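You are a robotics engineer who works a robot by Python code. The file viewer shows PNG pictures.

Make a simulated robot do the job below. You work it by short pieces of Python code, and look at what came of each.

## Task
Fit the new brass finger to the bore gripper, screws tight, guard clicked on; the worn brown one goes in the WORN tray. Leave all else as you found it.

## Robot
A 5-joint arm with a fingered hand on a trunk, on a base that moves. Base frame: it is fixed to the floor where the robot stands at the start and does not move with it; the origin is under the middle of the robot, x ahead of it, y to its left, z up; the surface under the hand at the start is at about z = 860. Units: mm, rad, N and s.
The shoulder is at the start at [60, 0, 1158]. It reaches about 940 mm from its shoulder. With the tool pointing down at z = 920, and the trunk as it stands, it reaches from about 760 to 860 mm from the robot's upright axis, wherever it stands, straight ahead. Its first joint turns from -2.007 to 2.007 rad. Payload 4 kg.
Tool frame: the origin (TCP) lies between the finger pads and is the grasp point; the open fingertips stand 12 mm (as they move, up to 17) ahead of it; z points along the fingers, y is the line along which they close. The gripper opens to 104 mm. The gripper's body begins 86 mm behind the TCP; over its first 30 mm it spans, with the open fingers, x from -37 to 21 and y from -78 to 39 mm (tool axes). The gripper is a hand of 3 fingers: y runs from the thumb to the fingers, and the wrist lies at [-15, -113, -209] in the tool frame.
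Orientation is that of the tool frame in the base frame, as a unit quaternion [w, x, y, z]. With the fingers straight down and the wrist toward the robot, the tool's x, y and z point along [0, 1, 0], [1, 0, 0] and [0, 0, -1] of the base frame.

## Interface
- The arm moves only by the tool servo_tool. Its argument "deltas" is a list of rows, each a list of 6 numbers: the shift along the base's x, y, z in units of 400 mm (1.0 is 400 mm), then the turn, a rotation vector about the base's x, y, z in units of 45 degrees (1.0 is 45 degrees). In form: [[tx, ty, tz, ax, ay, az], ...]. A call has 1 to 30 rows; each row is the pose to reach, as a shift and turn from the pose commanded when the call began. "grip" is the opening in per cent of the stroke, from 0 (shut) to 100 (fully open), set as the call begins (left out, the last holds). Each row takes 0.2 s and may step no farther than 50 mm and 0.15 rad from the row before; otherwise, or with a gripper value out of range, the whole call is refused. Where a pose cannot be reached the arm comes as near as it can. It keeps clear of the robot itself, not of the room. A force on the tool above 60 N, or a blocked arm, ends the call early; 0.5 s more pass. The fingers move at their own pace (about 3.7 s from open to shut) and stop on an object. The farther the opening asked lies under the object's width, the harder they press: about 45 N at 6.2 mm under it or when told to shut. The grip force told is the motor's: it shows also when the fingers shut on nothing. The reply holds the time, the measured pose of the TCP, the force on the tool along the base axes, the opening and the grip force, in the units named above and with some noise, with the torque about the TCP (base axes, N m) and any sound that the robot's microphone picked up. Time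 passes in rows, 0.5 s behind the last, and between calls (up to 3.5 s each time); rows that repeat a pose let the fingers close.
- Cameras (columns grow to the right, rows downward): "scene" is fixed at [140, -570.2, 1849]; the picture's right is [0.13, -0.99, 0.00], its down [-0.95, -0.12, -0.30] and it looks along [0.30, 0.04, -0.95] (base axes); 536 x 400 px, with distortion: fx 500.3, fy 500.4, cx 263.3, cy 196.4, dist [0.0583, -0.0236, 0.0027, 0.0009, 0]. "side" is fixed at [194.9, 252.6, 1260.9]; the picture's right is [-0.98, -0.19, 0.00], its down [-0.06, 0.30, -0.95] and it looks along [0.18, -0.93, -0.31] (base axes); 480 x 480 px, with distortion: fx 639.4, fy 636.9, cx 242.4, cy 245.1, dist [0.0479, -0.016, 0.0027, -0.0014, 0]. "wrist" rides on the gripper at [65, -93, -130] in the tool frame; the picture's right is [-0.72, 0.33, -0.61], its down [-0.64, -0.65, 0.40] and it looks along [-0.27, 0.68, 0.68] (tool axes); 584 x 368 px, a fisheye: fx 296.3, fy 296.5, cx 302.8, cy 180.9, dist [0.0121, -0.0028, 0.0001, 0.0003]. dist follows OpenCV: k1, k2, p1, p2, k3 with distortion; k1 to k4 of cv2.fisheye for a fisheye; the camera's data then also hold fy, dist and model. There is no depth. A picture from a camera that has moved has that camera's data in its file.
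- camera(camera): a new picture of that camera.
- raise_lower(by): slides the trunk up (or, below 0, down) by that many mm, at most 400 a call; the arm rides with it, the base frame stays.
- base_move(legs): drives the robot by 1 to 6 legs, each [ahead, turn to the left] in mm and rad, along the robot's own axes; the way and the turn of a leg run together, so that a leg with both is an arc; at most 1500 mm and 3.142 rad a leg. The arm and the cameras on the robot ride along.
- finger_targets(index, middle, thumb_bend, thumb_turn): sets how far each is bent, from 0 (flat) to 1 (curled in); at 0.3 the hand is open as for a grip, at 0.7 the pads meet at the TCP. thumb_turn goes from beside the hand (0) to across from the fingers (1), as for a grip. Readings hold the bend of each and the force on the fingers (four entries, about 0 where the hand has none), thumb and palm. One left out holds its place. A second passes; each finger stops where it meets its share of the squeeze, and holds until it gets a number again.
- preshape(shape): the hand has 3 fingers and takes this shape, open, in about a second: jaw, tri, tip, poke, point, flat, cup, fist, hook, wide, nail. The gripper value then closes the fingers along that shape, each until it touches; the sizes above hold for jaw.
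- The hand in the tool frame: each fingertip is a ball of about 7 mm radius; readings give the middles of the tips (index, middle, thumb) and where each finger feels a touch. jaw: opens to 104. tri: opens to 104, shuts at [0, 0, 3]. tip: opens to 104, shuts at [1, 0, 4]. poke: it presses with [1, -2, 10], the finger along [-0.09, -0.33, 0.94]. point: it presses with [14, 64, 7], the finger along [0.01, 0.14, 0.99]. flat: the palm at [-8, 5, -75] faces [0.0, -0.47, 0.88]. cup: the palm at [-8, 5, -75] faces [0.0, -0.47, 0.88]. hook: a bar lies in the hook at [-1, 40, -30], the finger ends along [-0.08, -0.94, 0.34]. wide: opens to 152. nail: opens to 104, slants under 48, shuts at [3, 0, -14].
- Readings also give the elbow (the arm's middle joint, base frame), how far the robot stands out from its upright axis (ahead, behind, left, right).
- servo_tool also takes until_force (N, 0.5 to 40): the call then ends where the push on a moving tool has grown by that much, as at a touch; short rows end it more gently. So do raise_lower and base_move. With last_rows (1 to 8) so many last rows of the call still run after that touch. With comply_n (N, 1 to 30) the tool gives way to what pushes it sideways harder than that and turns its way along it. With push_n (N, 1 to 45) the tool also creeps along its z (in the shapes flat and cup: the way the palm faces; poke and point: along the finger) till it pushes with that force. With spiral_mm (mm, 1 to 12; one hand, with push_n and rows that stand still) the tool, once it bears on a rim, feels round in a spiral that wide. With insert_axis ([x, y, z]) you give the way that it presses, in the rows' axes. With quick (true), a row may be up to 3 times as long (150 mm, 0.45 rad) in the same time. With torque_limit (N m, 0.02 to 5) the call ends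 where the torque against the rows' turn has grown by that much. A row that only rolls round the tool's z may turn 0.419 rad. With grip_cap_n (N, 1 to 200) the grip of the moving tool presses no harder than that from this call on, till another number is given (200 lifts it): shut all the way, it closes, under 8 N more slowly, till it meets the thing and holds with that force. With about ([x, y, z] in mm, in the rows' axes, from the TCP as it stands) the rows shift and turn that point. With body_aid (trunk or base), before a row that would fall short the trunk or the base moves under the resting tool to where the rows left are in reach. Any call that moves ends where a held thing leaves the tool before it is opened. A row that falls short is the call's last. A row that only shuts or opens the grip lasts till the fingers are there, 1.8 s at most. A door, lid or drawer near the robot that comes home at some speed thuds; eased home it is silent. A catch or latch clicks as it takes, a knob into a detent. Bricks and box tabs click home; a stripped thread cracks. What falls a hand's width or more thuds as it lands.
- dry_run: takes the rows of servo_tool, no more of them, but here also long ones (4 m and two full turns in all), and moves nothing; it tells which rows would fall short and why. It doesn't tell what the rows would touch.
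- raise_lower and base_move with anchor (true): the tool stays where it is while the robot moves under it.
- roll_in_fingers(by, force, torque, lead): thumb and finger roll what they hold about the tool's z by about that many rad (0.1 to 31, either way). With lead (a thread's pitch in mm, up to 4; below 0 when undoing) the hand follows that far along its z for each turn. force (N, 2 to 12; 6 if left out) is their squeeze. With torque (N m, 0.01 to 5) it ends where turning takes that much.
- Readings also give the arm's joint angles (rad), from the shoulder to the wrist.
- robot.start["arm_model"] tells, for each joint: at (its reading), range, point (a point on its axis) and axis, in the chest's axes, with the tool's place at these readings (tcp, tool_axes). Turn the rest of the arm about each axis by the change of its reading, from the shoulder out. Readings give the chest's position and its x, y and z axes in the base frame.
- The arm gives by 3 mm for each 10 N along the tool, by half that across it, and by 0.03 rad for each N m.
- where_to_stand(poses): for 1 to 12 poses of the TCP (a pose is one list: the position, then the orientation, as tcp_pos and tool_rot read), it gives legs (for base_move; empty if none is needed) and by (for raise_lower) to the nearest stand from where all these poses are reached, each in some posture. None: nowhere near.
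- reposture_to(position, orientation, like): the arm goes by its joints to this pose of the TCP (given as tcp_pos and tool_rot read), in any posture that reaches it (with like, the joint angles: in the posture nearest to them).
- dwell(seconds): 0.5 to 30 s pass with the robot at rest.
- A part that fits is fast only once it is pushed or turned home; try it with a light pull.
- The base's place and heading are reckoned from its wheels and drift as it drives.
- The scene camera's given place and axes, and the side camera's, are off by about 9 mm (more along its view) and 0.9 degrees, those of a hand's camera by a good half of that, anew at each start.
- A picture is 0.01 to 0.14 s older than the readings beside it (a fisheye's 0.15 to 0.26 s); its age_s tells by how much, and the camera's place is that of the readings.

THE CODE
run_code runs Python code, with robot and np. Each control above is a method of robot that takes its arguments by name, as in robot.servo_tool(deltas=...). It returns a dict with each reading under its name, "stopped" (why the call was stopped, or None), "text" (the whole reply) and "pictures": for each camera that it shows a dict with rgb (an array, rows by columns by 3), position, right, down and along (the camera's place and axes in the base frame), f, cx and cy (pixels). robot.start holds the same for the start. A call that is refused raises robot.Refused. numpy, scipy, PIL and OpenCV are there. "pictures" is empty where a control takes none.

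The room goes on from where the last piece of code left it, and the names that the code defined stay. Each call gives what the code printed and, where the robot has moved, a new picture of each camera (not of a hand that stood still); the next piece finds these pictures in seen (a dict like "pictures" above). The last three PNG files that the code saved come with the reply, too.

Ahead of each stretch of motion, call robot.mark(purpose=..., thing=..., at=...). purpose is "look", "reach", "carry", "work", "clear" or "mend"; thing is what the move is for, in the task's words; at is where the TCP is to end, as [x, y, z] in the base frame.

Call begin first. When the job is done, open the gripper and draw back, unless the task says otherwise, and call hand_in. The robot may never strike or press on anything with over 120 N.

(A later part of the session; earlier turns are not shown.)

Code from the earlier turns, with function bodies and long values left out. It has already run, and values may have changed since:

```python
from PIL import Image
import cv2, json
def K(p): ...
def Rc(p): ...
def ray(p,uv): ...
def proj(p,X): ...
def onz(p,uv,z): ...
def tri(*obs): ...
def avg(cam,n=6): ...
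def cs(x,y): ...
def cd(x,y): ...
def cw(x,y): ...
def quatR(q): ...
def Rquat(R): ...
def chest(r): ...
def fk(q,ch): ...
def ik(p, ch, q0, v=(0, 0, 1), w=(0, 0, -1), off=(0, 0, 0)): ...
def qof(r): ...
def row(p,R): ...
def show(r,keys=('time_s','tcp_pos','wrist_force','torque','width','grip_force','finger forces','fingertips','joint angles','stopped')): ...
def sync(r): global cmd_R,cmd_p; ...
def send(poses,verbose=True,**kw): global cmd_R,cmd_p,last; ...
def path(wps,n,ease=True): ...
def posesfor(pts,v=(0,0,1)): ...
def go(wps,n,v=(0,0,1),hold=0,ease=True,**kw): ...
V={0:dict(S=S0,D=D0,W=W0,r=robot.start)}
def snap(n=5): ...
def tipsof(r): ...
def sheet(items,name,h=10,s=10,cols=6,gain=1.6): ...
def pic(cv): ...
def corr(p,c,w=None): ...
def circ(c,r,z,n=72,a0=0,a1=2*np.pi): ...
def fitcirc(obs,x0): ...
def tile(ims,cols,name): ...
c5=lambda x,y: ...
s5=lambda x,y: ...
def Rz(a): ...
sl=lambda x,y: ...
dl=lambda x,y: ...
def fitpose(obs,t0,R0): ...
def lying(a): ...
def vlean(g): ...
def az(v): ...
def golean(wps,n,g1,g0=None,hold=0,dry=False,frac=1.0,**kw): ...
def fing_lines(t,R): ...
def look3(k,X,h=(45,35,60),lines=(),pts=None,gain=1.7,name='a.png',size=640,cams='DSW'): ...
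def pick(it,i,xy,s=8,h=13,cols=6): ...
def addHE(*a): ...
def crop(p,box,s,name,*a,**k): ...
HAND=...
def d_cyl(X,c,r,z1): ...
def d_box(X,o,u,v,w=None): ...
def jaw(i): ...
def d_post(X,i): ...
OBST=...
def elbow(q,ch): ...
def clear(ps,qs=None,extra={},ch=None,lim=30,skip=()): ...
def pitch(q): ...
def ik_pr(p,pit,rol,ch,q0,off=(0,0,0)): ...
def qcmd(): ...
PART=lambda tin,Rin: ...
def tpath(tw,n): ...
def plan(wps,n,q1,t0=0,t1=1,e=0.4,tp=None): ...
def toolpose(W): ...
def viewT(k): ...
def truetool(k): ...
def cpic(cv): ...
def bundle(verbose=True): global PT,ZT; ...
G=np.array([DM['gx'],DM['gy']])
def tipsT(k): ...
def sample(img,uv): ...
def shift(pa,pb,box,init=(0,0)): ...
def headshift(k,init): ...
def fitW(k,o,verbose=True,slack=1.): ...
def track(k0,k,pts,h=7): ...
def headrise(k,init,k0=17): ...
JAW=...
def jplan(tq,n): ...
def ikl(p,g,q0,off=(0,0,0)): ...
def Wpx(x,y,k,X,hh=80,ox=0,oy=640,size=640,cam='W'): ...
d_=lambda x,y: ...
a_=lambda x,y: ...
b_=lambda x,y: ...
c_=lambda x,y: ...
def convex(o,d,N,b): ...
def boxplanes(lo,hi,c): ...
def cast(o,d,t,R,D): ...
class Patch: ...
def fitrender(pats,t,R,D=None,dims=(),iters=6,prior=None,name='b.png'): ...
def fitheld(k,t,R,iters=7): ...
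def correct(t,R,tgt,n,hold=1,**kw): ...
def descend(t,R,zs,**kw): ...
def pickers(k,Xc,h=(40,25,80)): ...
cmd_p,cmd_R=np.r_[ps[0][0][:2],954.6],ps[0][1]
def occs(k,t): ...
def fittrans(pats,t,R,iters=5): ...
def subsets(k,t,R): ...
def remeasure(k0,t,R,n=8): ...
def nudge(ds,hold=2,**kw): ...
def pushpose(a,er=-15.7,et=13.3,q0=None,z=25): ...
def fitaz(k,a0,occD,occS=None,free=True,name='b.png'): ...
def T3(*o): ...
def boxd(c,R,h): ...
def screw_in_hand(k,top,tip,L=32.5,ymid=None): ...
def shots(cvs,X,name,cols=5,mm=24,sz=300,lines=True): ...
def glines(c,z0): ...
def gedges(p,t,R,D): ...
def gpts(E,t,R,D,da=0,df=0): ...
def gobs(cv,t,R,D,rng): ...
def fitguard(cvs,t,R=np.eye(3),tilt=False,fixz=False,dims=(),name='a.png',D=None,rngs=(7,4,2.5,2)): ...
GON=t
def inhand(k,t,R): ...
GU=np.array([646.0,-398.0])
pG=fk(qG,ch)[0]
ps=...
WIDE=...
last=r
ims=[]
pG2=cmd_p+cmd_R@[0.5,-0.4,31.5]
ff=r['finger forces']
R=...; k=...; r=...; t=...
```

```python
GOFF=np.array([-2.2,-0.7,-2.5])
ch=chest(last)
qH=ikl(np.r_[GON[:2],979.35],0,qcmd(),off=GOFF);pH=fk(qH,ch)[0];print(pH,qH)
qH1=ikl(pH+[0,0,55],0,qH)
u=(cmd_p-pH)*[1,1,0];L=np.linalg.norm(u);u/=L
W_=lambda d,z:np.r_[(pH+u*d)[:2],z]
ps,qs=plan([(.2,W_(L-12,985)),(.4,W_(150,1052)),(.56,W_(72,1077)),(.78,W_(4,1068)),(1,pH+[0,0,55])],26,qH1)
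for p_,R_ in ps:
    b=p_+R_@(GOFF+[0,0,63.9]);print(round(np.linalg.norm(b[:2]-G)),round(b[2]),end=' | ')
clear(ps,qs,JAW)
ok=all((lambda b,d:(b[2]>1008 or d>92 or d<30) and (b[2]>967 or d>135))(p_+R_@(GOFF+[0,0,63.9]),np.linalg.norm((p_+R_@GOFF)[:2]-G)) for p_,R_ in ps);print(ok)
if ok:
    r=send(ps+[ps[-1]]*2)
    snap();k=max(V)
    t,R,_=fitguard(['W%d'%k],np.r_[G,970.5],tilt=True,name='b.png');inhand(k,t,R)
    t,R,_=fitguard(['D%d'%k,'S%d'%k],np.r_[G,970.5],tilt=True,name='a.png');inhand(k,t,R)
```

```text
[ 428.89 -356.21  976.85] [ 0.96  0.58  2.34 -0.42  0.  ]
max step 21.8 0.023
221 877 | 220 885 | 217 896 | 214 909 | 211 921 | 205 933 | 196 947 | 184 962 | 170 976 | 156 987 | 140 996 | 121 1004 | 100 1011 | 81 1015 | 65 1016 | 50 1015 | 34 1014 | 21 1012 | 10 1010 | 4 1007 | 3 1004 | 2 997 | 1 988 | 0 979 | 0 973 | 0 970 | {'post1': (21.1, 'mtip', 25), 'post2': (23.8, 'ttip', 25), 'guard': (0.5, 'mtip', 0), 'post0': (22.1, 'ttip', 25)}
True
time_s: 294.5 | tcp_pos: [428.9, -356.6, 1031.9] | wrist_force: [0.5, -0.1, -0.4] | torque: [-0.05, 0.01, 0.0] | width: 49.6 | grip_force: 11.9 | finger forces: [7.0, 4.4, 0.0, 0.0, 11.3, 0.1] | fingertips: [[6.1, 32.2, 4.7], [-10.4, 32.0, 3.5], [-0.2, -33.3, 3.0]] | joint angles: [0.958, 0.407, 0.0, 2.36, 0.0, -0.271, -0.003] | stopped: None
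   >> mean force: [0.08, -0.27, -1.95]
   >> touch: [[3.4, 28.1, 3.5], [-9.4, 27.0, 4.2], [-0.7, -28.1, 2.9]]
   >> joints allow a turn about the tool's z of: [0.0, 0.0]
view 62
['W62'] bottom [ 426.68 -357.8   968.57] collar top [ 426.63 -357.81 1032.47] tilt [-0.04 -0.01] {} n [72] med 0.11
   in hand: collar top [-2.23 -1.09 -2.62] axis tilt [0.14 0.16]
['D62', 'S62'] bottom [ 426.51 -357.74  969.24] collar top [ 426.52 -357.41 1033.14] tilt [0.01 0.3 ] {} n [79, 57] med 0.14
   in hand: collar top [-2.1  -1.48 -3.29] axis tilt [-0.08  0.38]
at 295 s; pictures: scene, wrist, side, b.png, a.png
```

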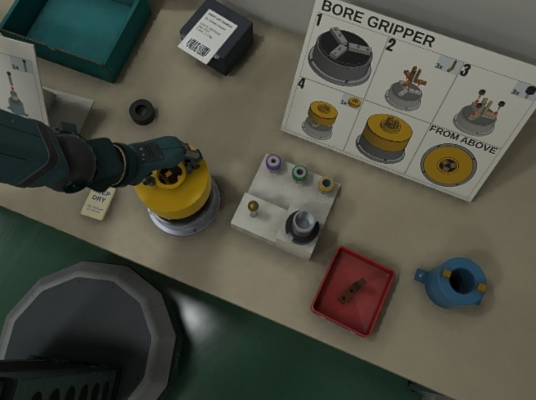

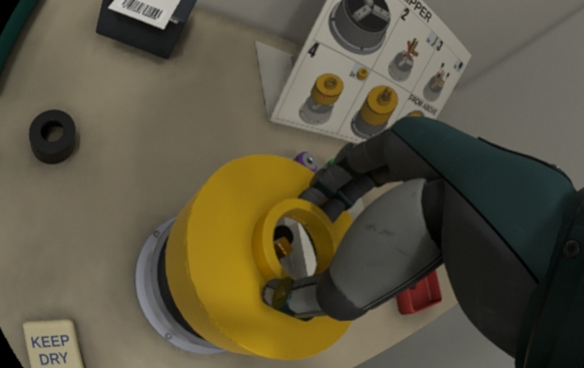

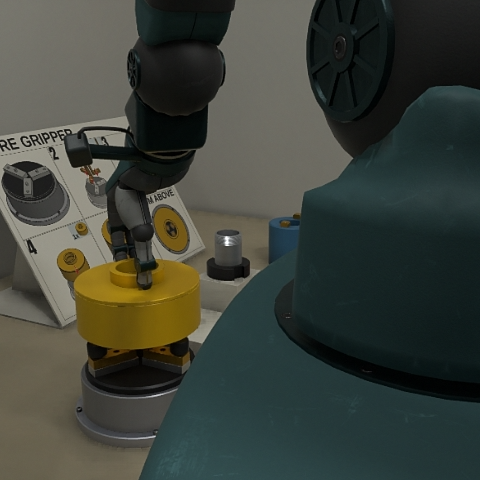

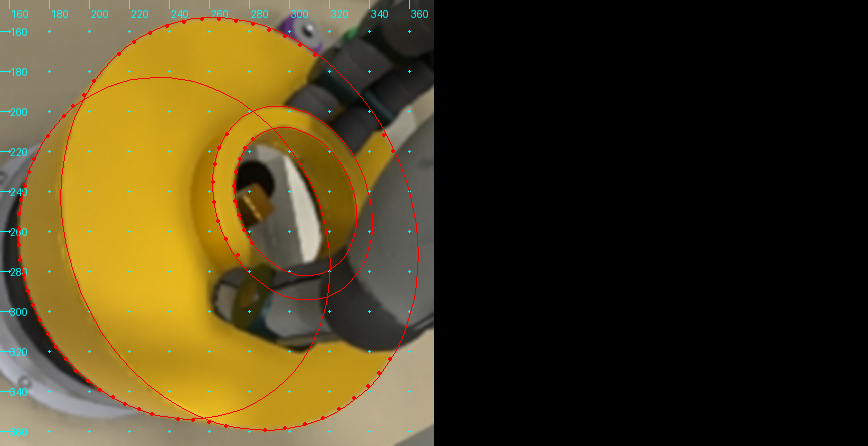

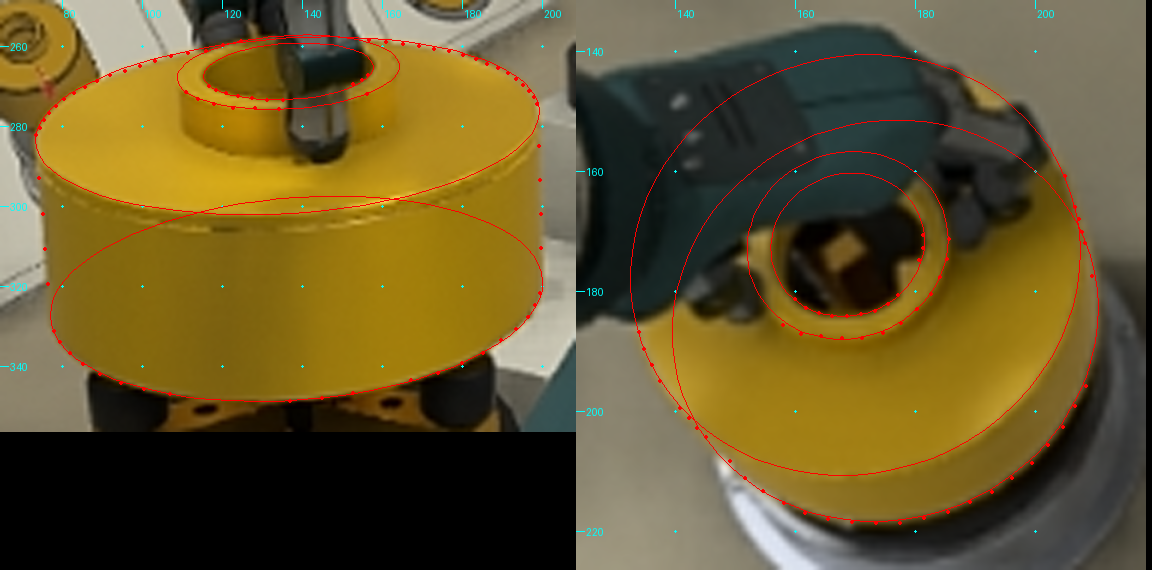

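```python
zs=[3,8,13,18,23,28,33,38,42,45,48,50,52,53.5,55]
r=nudge([[0.15,0.5,-z] for z in zs],hold=0,until_force=5)
print(r['text'][-330:])
snap();k=max(V)
z0=r['tcp_pos'][2]-62
t,R,_=fitguard(['W%d'%k],np.r_[G,z0],tilt=True,name='/tmp/b.bmp');inhand(k,t,R)
t,R,_=fitguard(['D%d'%k,'S%d'%k],np.r_[G,z0],tilt=True,name='a.png');inhand(k,t,R)
```

```text
time_s: 298.3 | tcp_pos: [430.3, -357.5, 977.0] | wrist_force: [-1.4, 1.0, -1.6] | torque: [0.0, 0.0, 0.0] | width: 49.6 | grip_force: 12.2 | finger forces: [7.1, 3.9, 0.1, 0.0, 11.8, 0.0] | fingertips: [[6.1, 32.2, 4.7], [-10.4, 32.0, 3.5], [1.1, -33.2, 3.3]] | joint angles: [0.956, 0.578, 0.0, 2.337, 0.0, -0.421, -0.003] | stopped: stopped in row 15: the force on the tool changed by as much as was asked; the commanded pose now lies on the row's line, as far along as the tool got
   >> touch: [[4.1, 27.6, 5.5], [-11.0, 27.0, 4.3], [0.4, -28.1, 2.6]]
   >> joints allow a turn about the tool's z of: [0.0, 0.0]
   >> heard: snap
   >> stopped in row 15: the force on the tool changed by as much as was asked; the commanded pose now lies on the row's line, as far along as the tool got
01.1, -0.7, -0.002]
stands out: [374.0, 286.0, 326.0, 422.0]
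chest position: [100.4, 0.2, 1259.7]
chest axes: [[1.0, 0.0, 0.0], [0.0, 1.0, -0.0001], [0.0, 0.0001, 1.0]]
heard: snap
stopped in row 15: the force on the tool changed by as much as was asked; the commanded pose now lies on the row's line, as far along as the tool got
view 63
['W63'] bottom [ 426.87 -357.34  914.87] collar top [ 427.05 -357.38  978.77] tilt [ 0.16 -0.03] {} n [67] med 0.09
   in hand: collar top [-1.89 -1.1  -2.76] axis tilt [ 0.   -0.07]
['D63', 'S63'] bottom [ 426.81 -357.28  915.25] collar top [ 426.74 -357.14  979.15] tilt [-0.06  0.12] {} n [72, 52] med 0.1
   in hand: collar top [-2.   -1.46 -3.13] axis tilt [0.09 0.19]
at 298 s; pictures: scene, wrist, side, a.png
```

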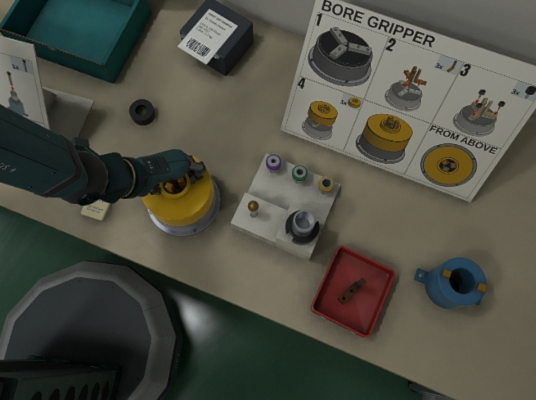

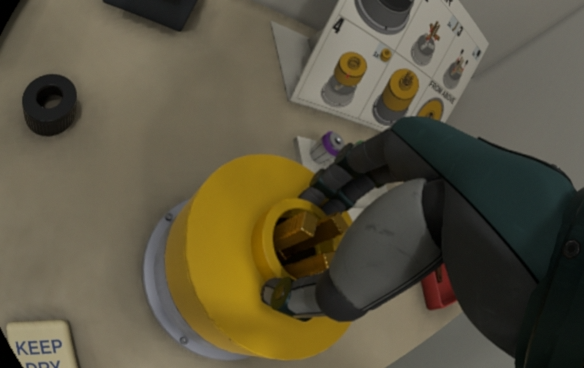

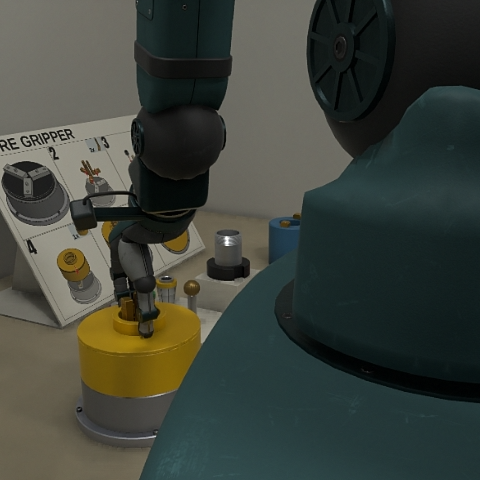

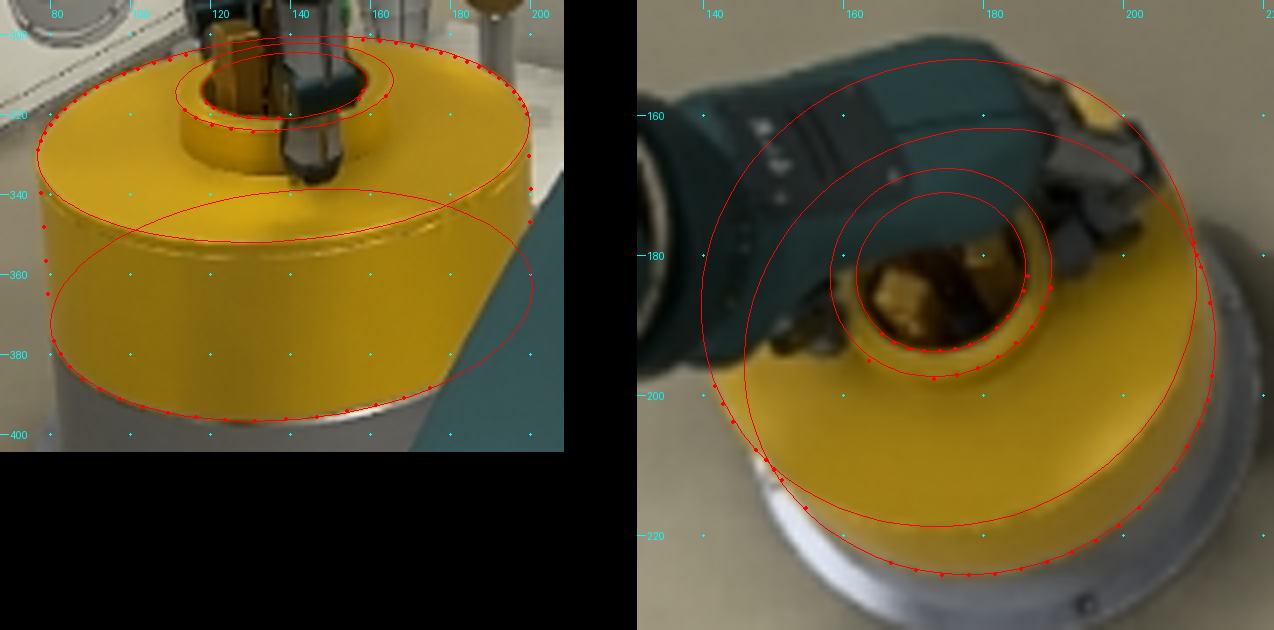

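```python
robot.mark(purpose='work',thing='guard',at=(cmd_p+[0,0,1.3]).round(1).tolist())
r=nudge([[-0.15,0.1,0.7],[-0.25,0.2,1.3]],hold=3)
snap();k=max(V)
t,R,_=fitguard(['D%d'%k,'S%d'%k],np.r_[G,915.3],tilt=True,name='/tmp/a.bmp');inhand(k,t,R)
```

```text
time_s: 299.4 | tcp_pos: [430.4, -357.6, 977.4] | wrist_force: [1.8, 0.7, -5.0] | torque: [0.0, -0.01, -0.07] | width: 49.2 | grip_force: 12.0 | finger forces: [6.3, 3.6, 0.1, 0.1, 10.9, 0.0] | fingertips: [[6.1, 32.2, 4.7], [-10.4, 32.0, 3.5], [-0.1, -33.3, 2.6]] | joint angles: [0.958, 0.576, 0.0, 2.337, 0.0, -0.419, -0.002] | stopped: None
   >> mean force: [0.13, 1.11, -4.71]
   >> touch: [[4.3, 28.2, 3.9], [-10.9, 26.7, 3.9], [0.1, -28.0, 3.5]]
   >> joints allow a turn about the tool's z of: [0.0, 0.0]
view 64
['D64', 'S64'] bottom [ 426.8  -357.27  915.25] collar top [ 426.72 -357.13  979.15] tilt [-0.07  0.13] {} n [72, 54] med 0.1
   in hand: collar top [-2.03 -1.58 -2.76] axis tilt [0.08 0.26]
at 299 s; pictures: scene, wrist, side
```

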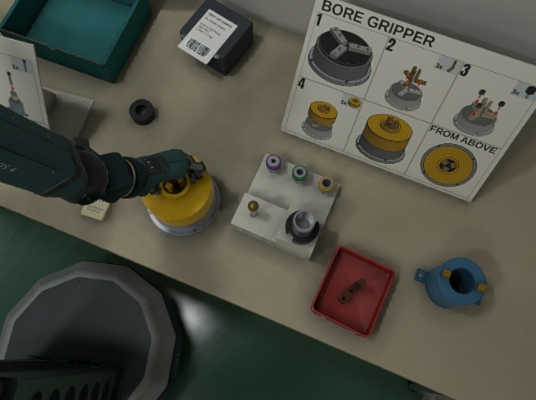

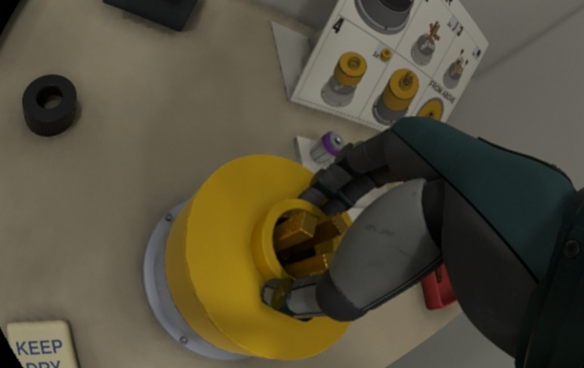

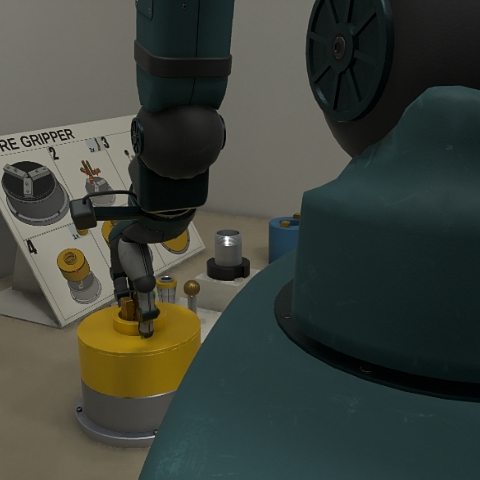

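```python
pE=np.array([470.,-270.,1120.])
robot.mark(purpose='clear',thing='guard',at=pE.tolist())
r=send([(cmd_p,cmd_R)],grip=70)
if max(r['finger forces'])<1 and r['width']>62:
    qE=ikl(pE,0,qcmd())
    ps,qs=plan([(.45,cmd_p+[1,2,55]),(1,pE)],10,qE)
    clear(ps[3:],qs[3:],WIDE,lim=70,skip=('guard',));print(np.array(qs).max(0))
    X=np.concatenate([p_+np.array([h[0] for h in {**HAND,**WIDE}.values()])@R_.T for p_,R_ in ps]);dL=OBST['cardL'](X).min();print('left card',dL)
    if dL>70:
        r=send(ps,grip=90)
snap();k=max(V)
t,R,_=fitguard(['D%d'%k,'S%d'%k],np.r_[G,915.3],tilt=True,name='/tmp/a.bmp')
A,B=np.asarray(pic('S0')['rgb'],float),np.asarray(pic('S%d'%k)['rgb'],float)
tile([Image.fromarray(np.clip(x*1.5,0,255).astype(np.uint8)).resize((1072,800),Image.BICUBIC) for x in(A,B)],1,'a.png')
```

```text
time_s: 300.4 | tcp_pos: [429.9, -357.1, 978.4] | wrist_force: [0.6, 0.3, -0.3] | torque: [-0.02, 0.01, 0.0] | width: 73.8 | grip_force: 0.1 | finger forces: [0.0, 0.0, 0.0, 0.0, 0.1, 0.1] | fingertips: [[6.4, 43.8, 3.9], [-10.7, 44.2, 4.1], [-0.1, -45.0, 3.7]] | joint angles: [0.956, 0.572, 0.0, 2.339, 0.0, -0.415, -0.003] | stopped: None
   >> mean force: [0.42, 0.29, -2.12]
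   >> joints allow a turn about the tool's z of: [0.0, 0.0]
max step 31.5 0.053
{'post1': (40.0, 'mtip', 0), 'post2': (48.1, 'ttip', 0), 'scr1': (56.5, 'mtip', 0), 'post0': (40.7, 'ttip', 0)}
[ 0.96  0.56  2.45 -0.02 -0.  ]
left card 185.49701549441855
time_s: 303.0 | tcp_pos: [469.2, -268.7, 1120.6] | wrist_force: [0.0, 0.4, -0.5] | torque: [0.0, -0.03, -0.03] | width: 94.6 | grip_force: 0.0 | finger forces: [0.0, 0.1, 0.1, 0.1, 0.0, 0.0] | fingertips: [[5.6, 54.2, 3.4], [-10.7, 52.6, 4.1], [0.8, -54.6, 3.3]] | joint angles: [0.752, 0.066, 0.0, 2.452, 0.0, -0.016, 0.003] | stopped: None
   >> joints allow a turn about the tool's z of: [0.0, 0.0]
view 65
['D65', 'S65'] bottom [ 426.8  -357.29  915.31] collar top [ 426.81 -357.19  979.21] tilt [0.01 0.09] {} n [83, 96] med 0.09
at 303 s; pictures: scene, wrist, side, a.png
```

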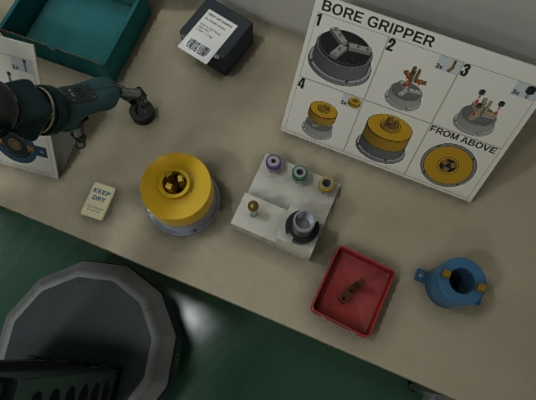

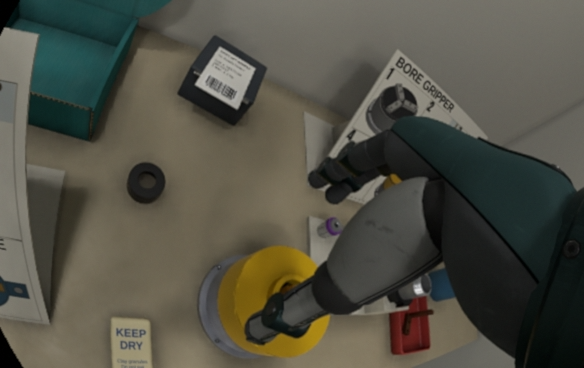

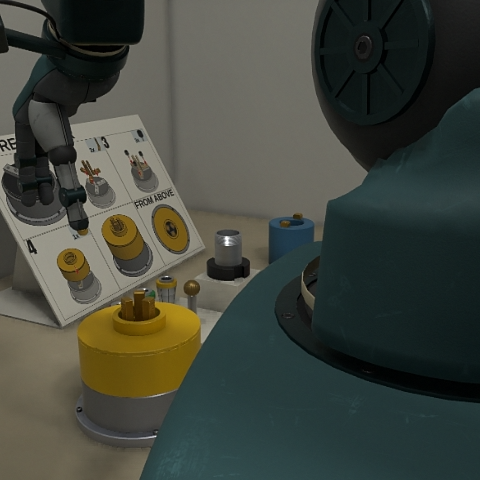

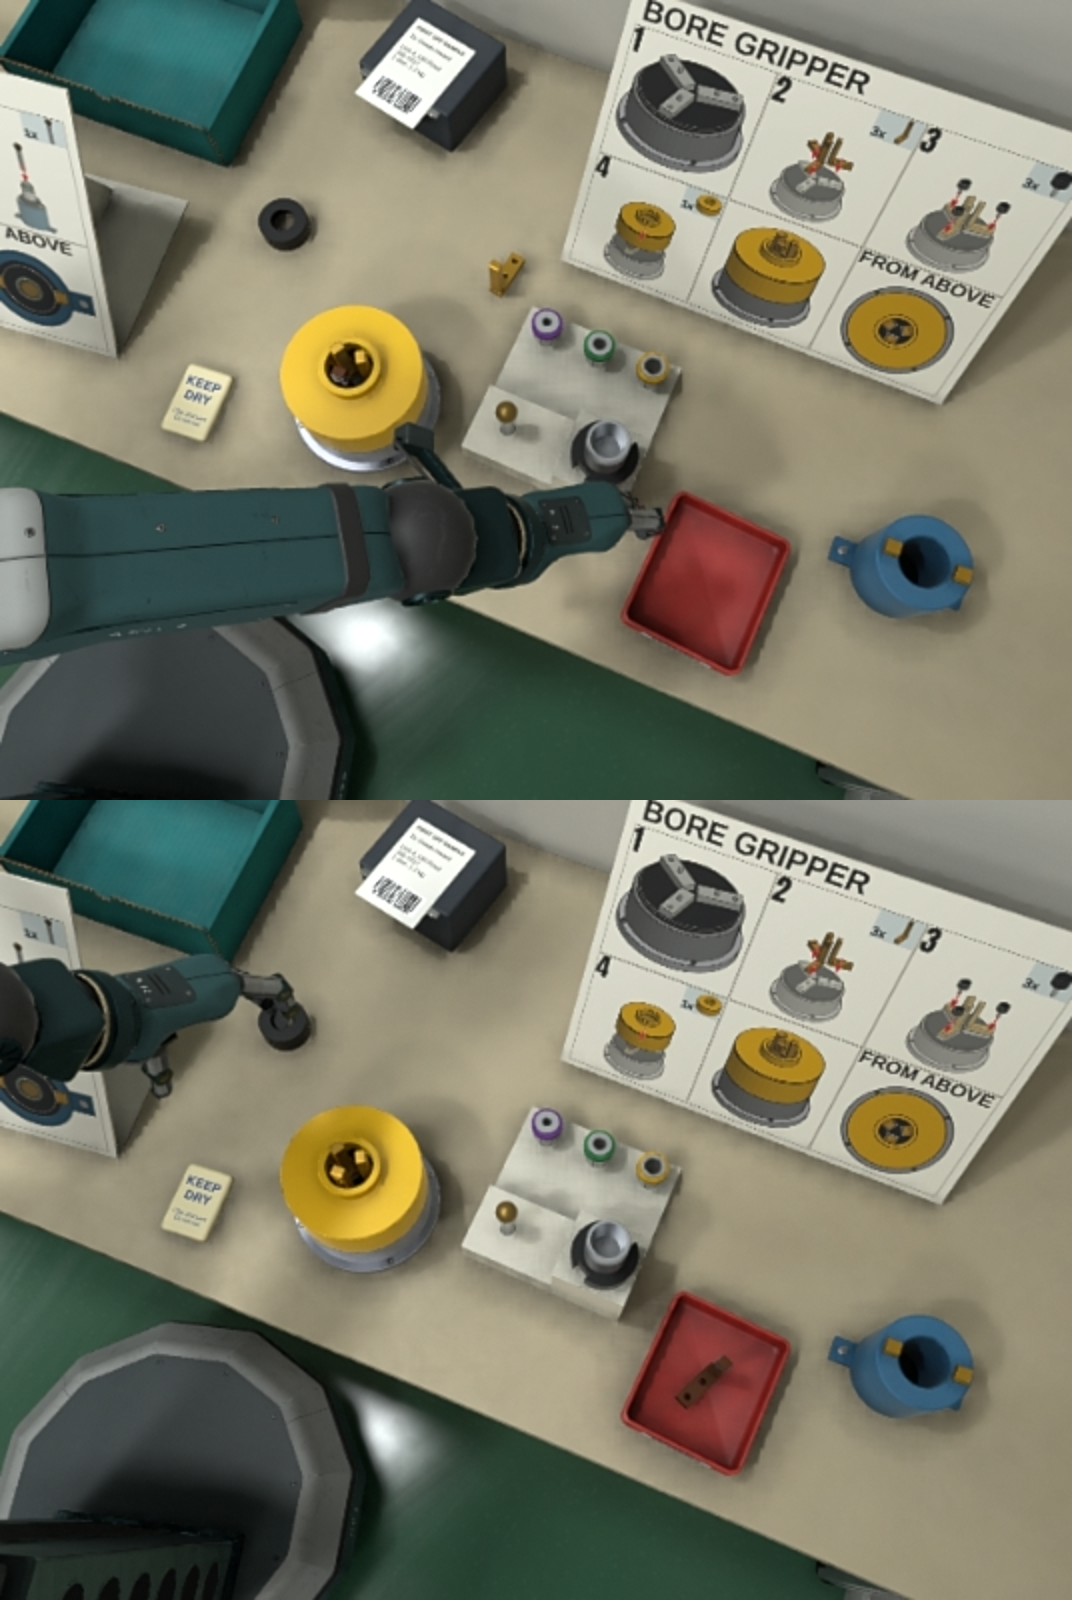

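```python
ims=[]
for cv,hh in(('S65',55),('W0',90),('W30',110),('W32',110),('W47',45),('W65',40)):
    p=cpic(cv);u,w=proj(p,[270,-712,875]).round().astype(int);H_,W_=p['rgb'].shape[:2]
    u=int(np.clip(u,hh,W_-hh));w=int(np.clip(w,hh,H_-hh))
    ims.append(crop(p,(u-hh,w-hh,u+hh,w+hh),max(1,520//(2*hh)),'/tmp/t.png',2.0,grid=1000))
tile(ims,3,'a.png')
# unwarp the tray's front wall from many scene pictures
p=cpic('S65');a=onz(p,(312,310.5),888);b=onz(p,(367,337),888);print(a,b)
I=np.mean([np.asarray(pic('S%d'%i)['rgb'],float) for i in list(range(36,48))+list(range(52,66))],0)
s=np.linspace(-.05,1.05,900);z=np.linspace(895,850,330)
X=a[None,None,:]+s[None,:,None]*(b-a);X=np.repeat(X,len(z),0);X[...,2]=z[:,None]
U=proj(p,X.reshape(-1,3)).reshape(len(z),len(s),2).astype(np.float32)
Image.fromarray(np.clip(cv2.remap(I.astype(np.float32),U[...,0],U[...,1],cv2.INTER_CUBIC)*2.6,0,255).astype(np.uint8)).save('b.png')
```

```text
[ 238.02 -640.59  888.  ] [ 204.2  -745.57  888.  ]
at 303 s; pictures: a.png, b.png
```

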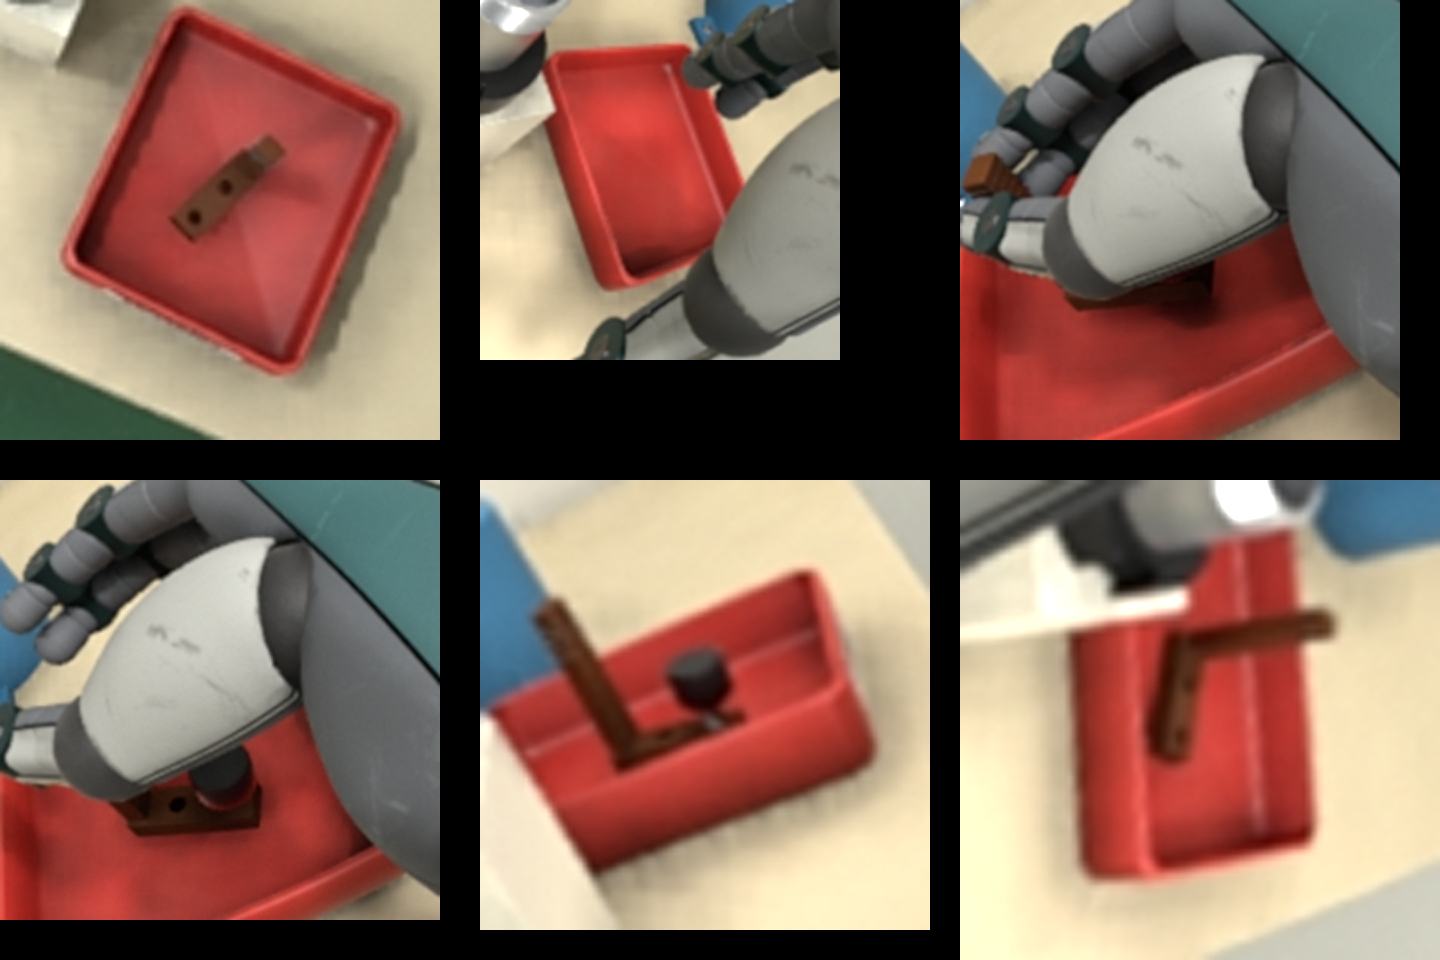

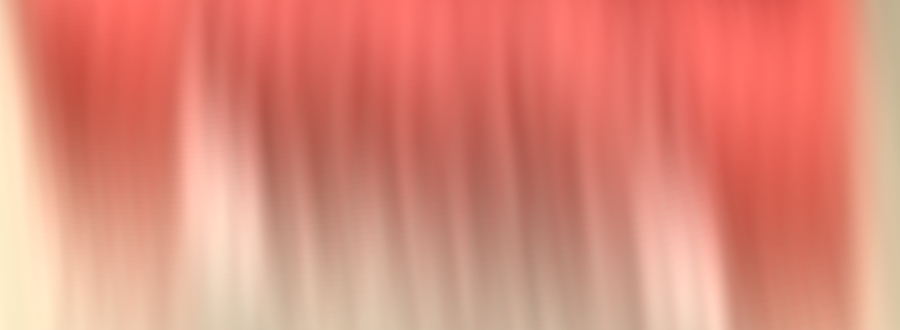

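```python
from PIL import ImageDraw
c=np.array([221,-693,874.]);n=np.array([-.952,.307,0]);ims=[]
for cv in ['D0','D1','D5','D8','D12','D14']+['W%d'%i for i in V]:
    p=cpic(cv);d=p['position']-c;cs=d@n/np.linalg.norm(d)
    if cs<.08 or (c-p['position'])@np.array(p['along'])<0: continue
    u,w=proj(p,c).round().astype(int);H_,W_=p['rgb'].shape[:2];hh=40
    if not(0<u<W_ and 0<w<H_):continue
    u=int(np.clip(u,hh,W_-hh));w=int(np.clip(w,hh,H_-hh))
    im=crop(p,(u-hh,w-hh,u+hh,w+hh),5,'/tmp/t.png',2.0,grid=1000);ImageDraw.Draw(im).text((3,3),cv+' %.2f'%cs,fill=(0,255,255));ims.append(im)
print(len(ims));tile(ims[:12],4,'a.png')
ims=[]
for cv in ['S65','W65','W62','W15','W33']:
    p=cpic(cv);ims.append(Image.fromarray(np.clip(np.asarray(p['rgb'],float)*1.6,0,255).astype(np.uint8)))
tile(ims,2,'b.png')
```

```text
6
at 303 s; pictures: a.png, b.png
```

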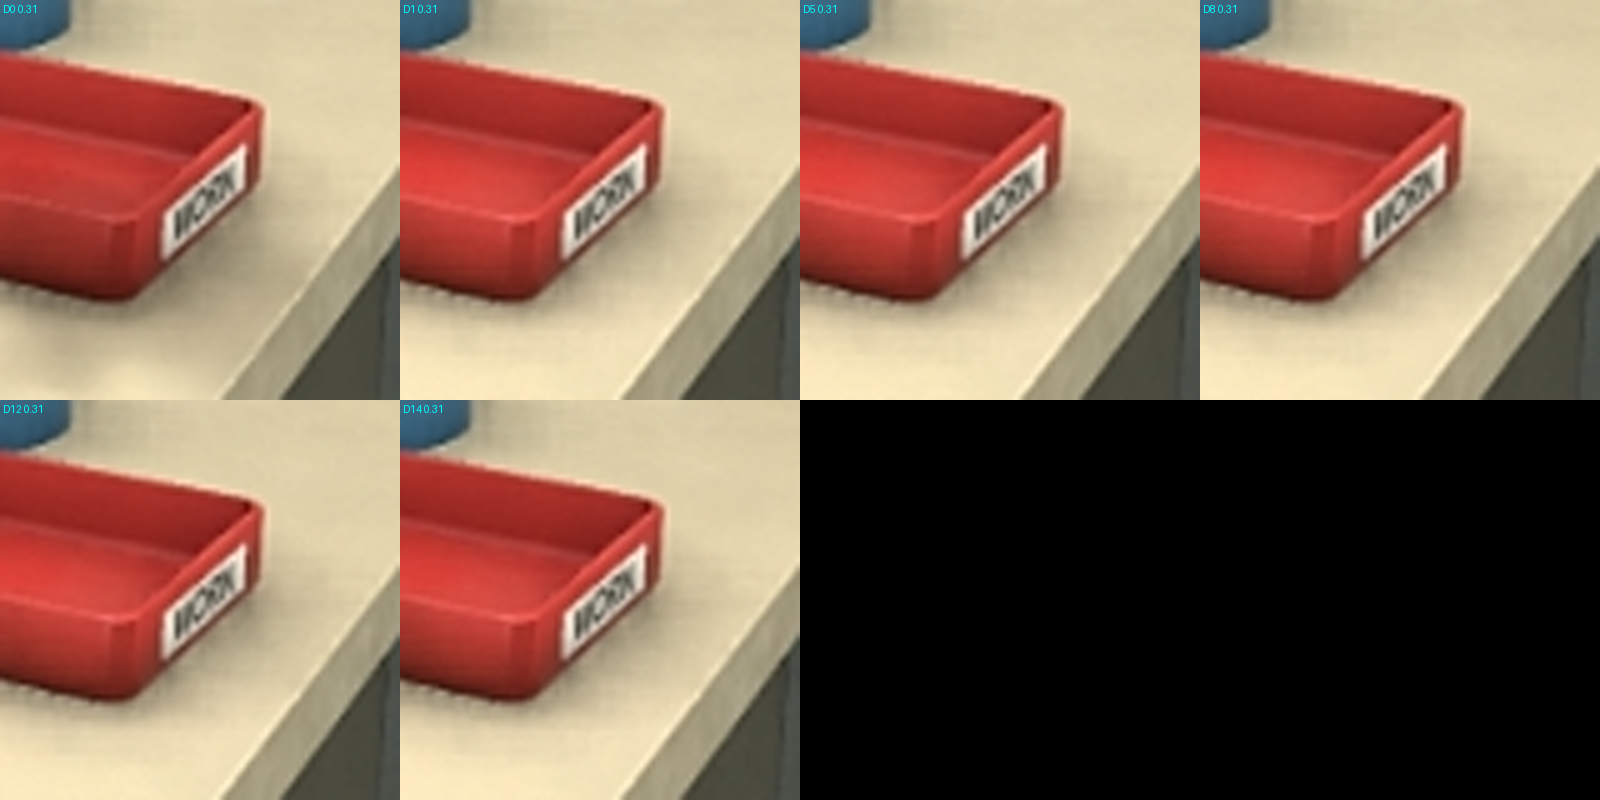

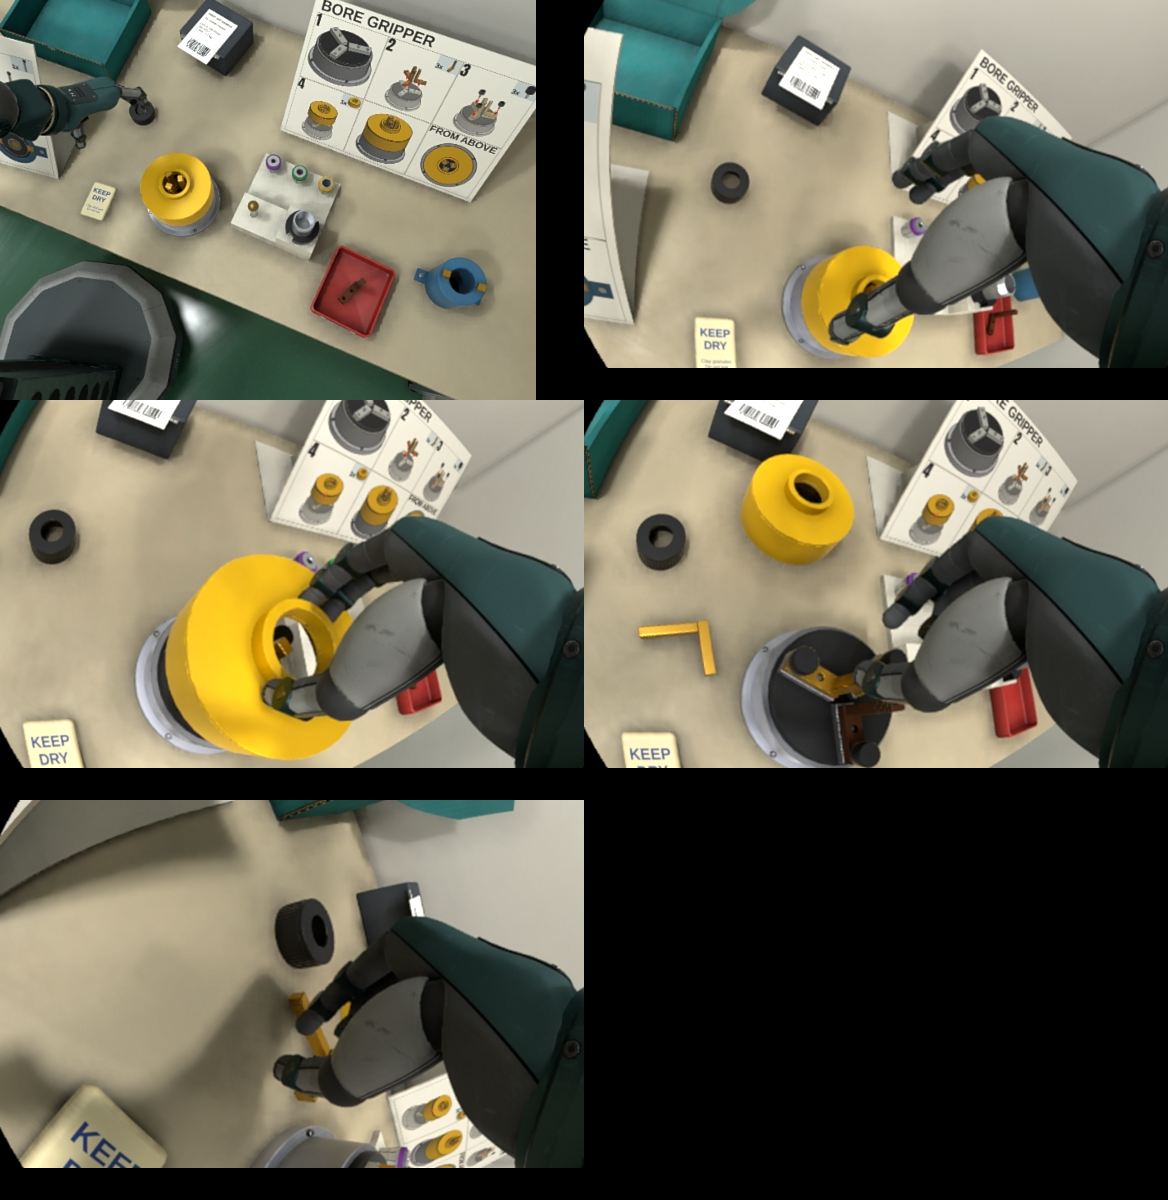

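Request:
hand_in()

```text
Handed in.
```

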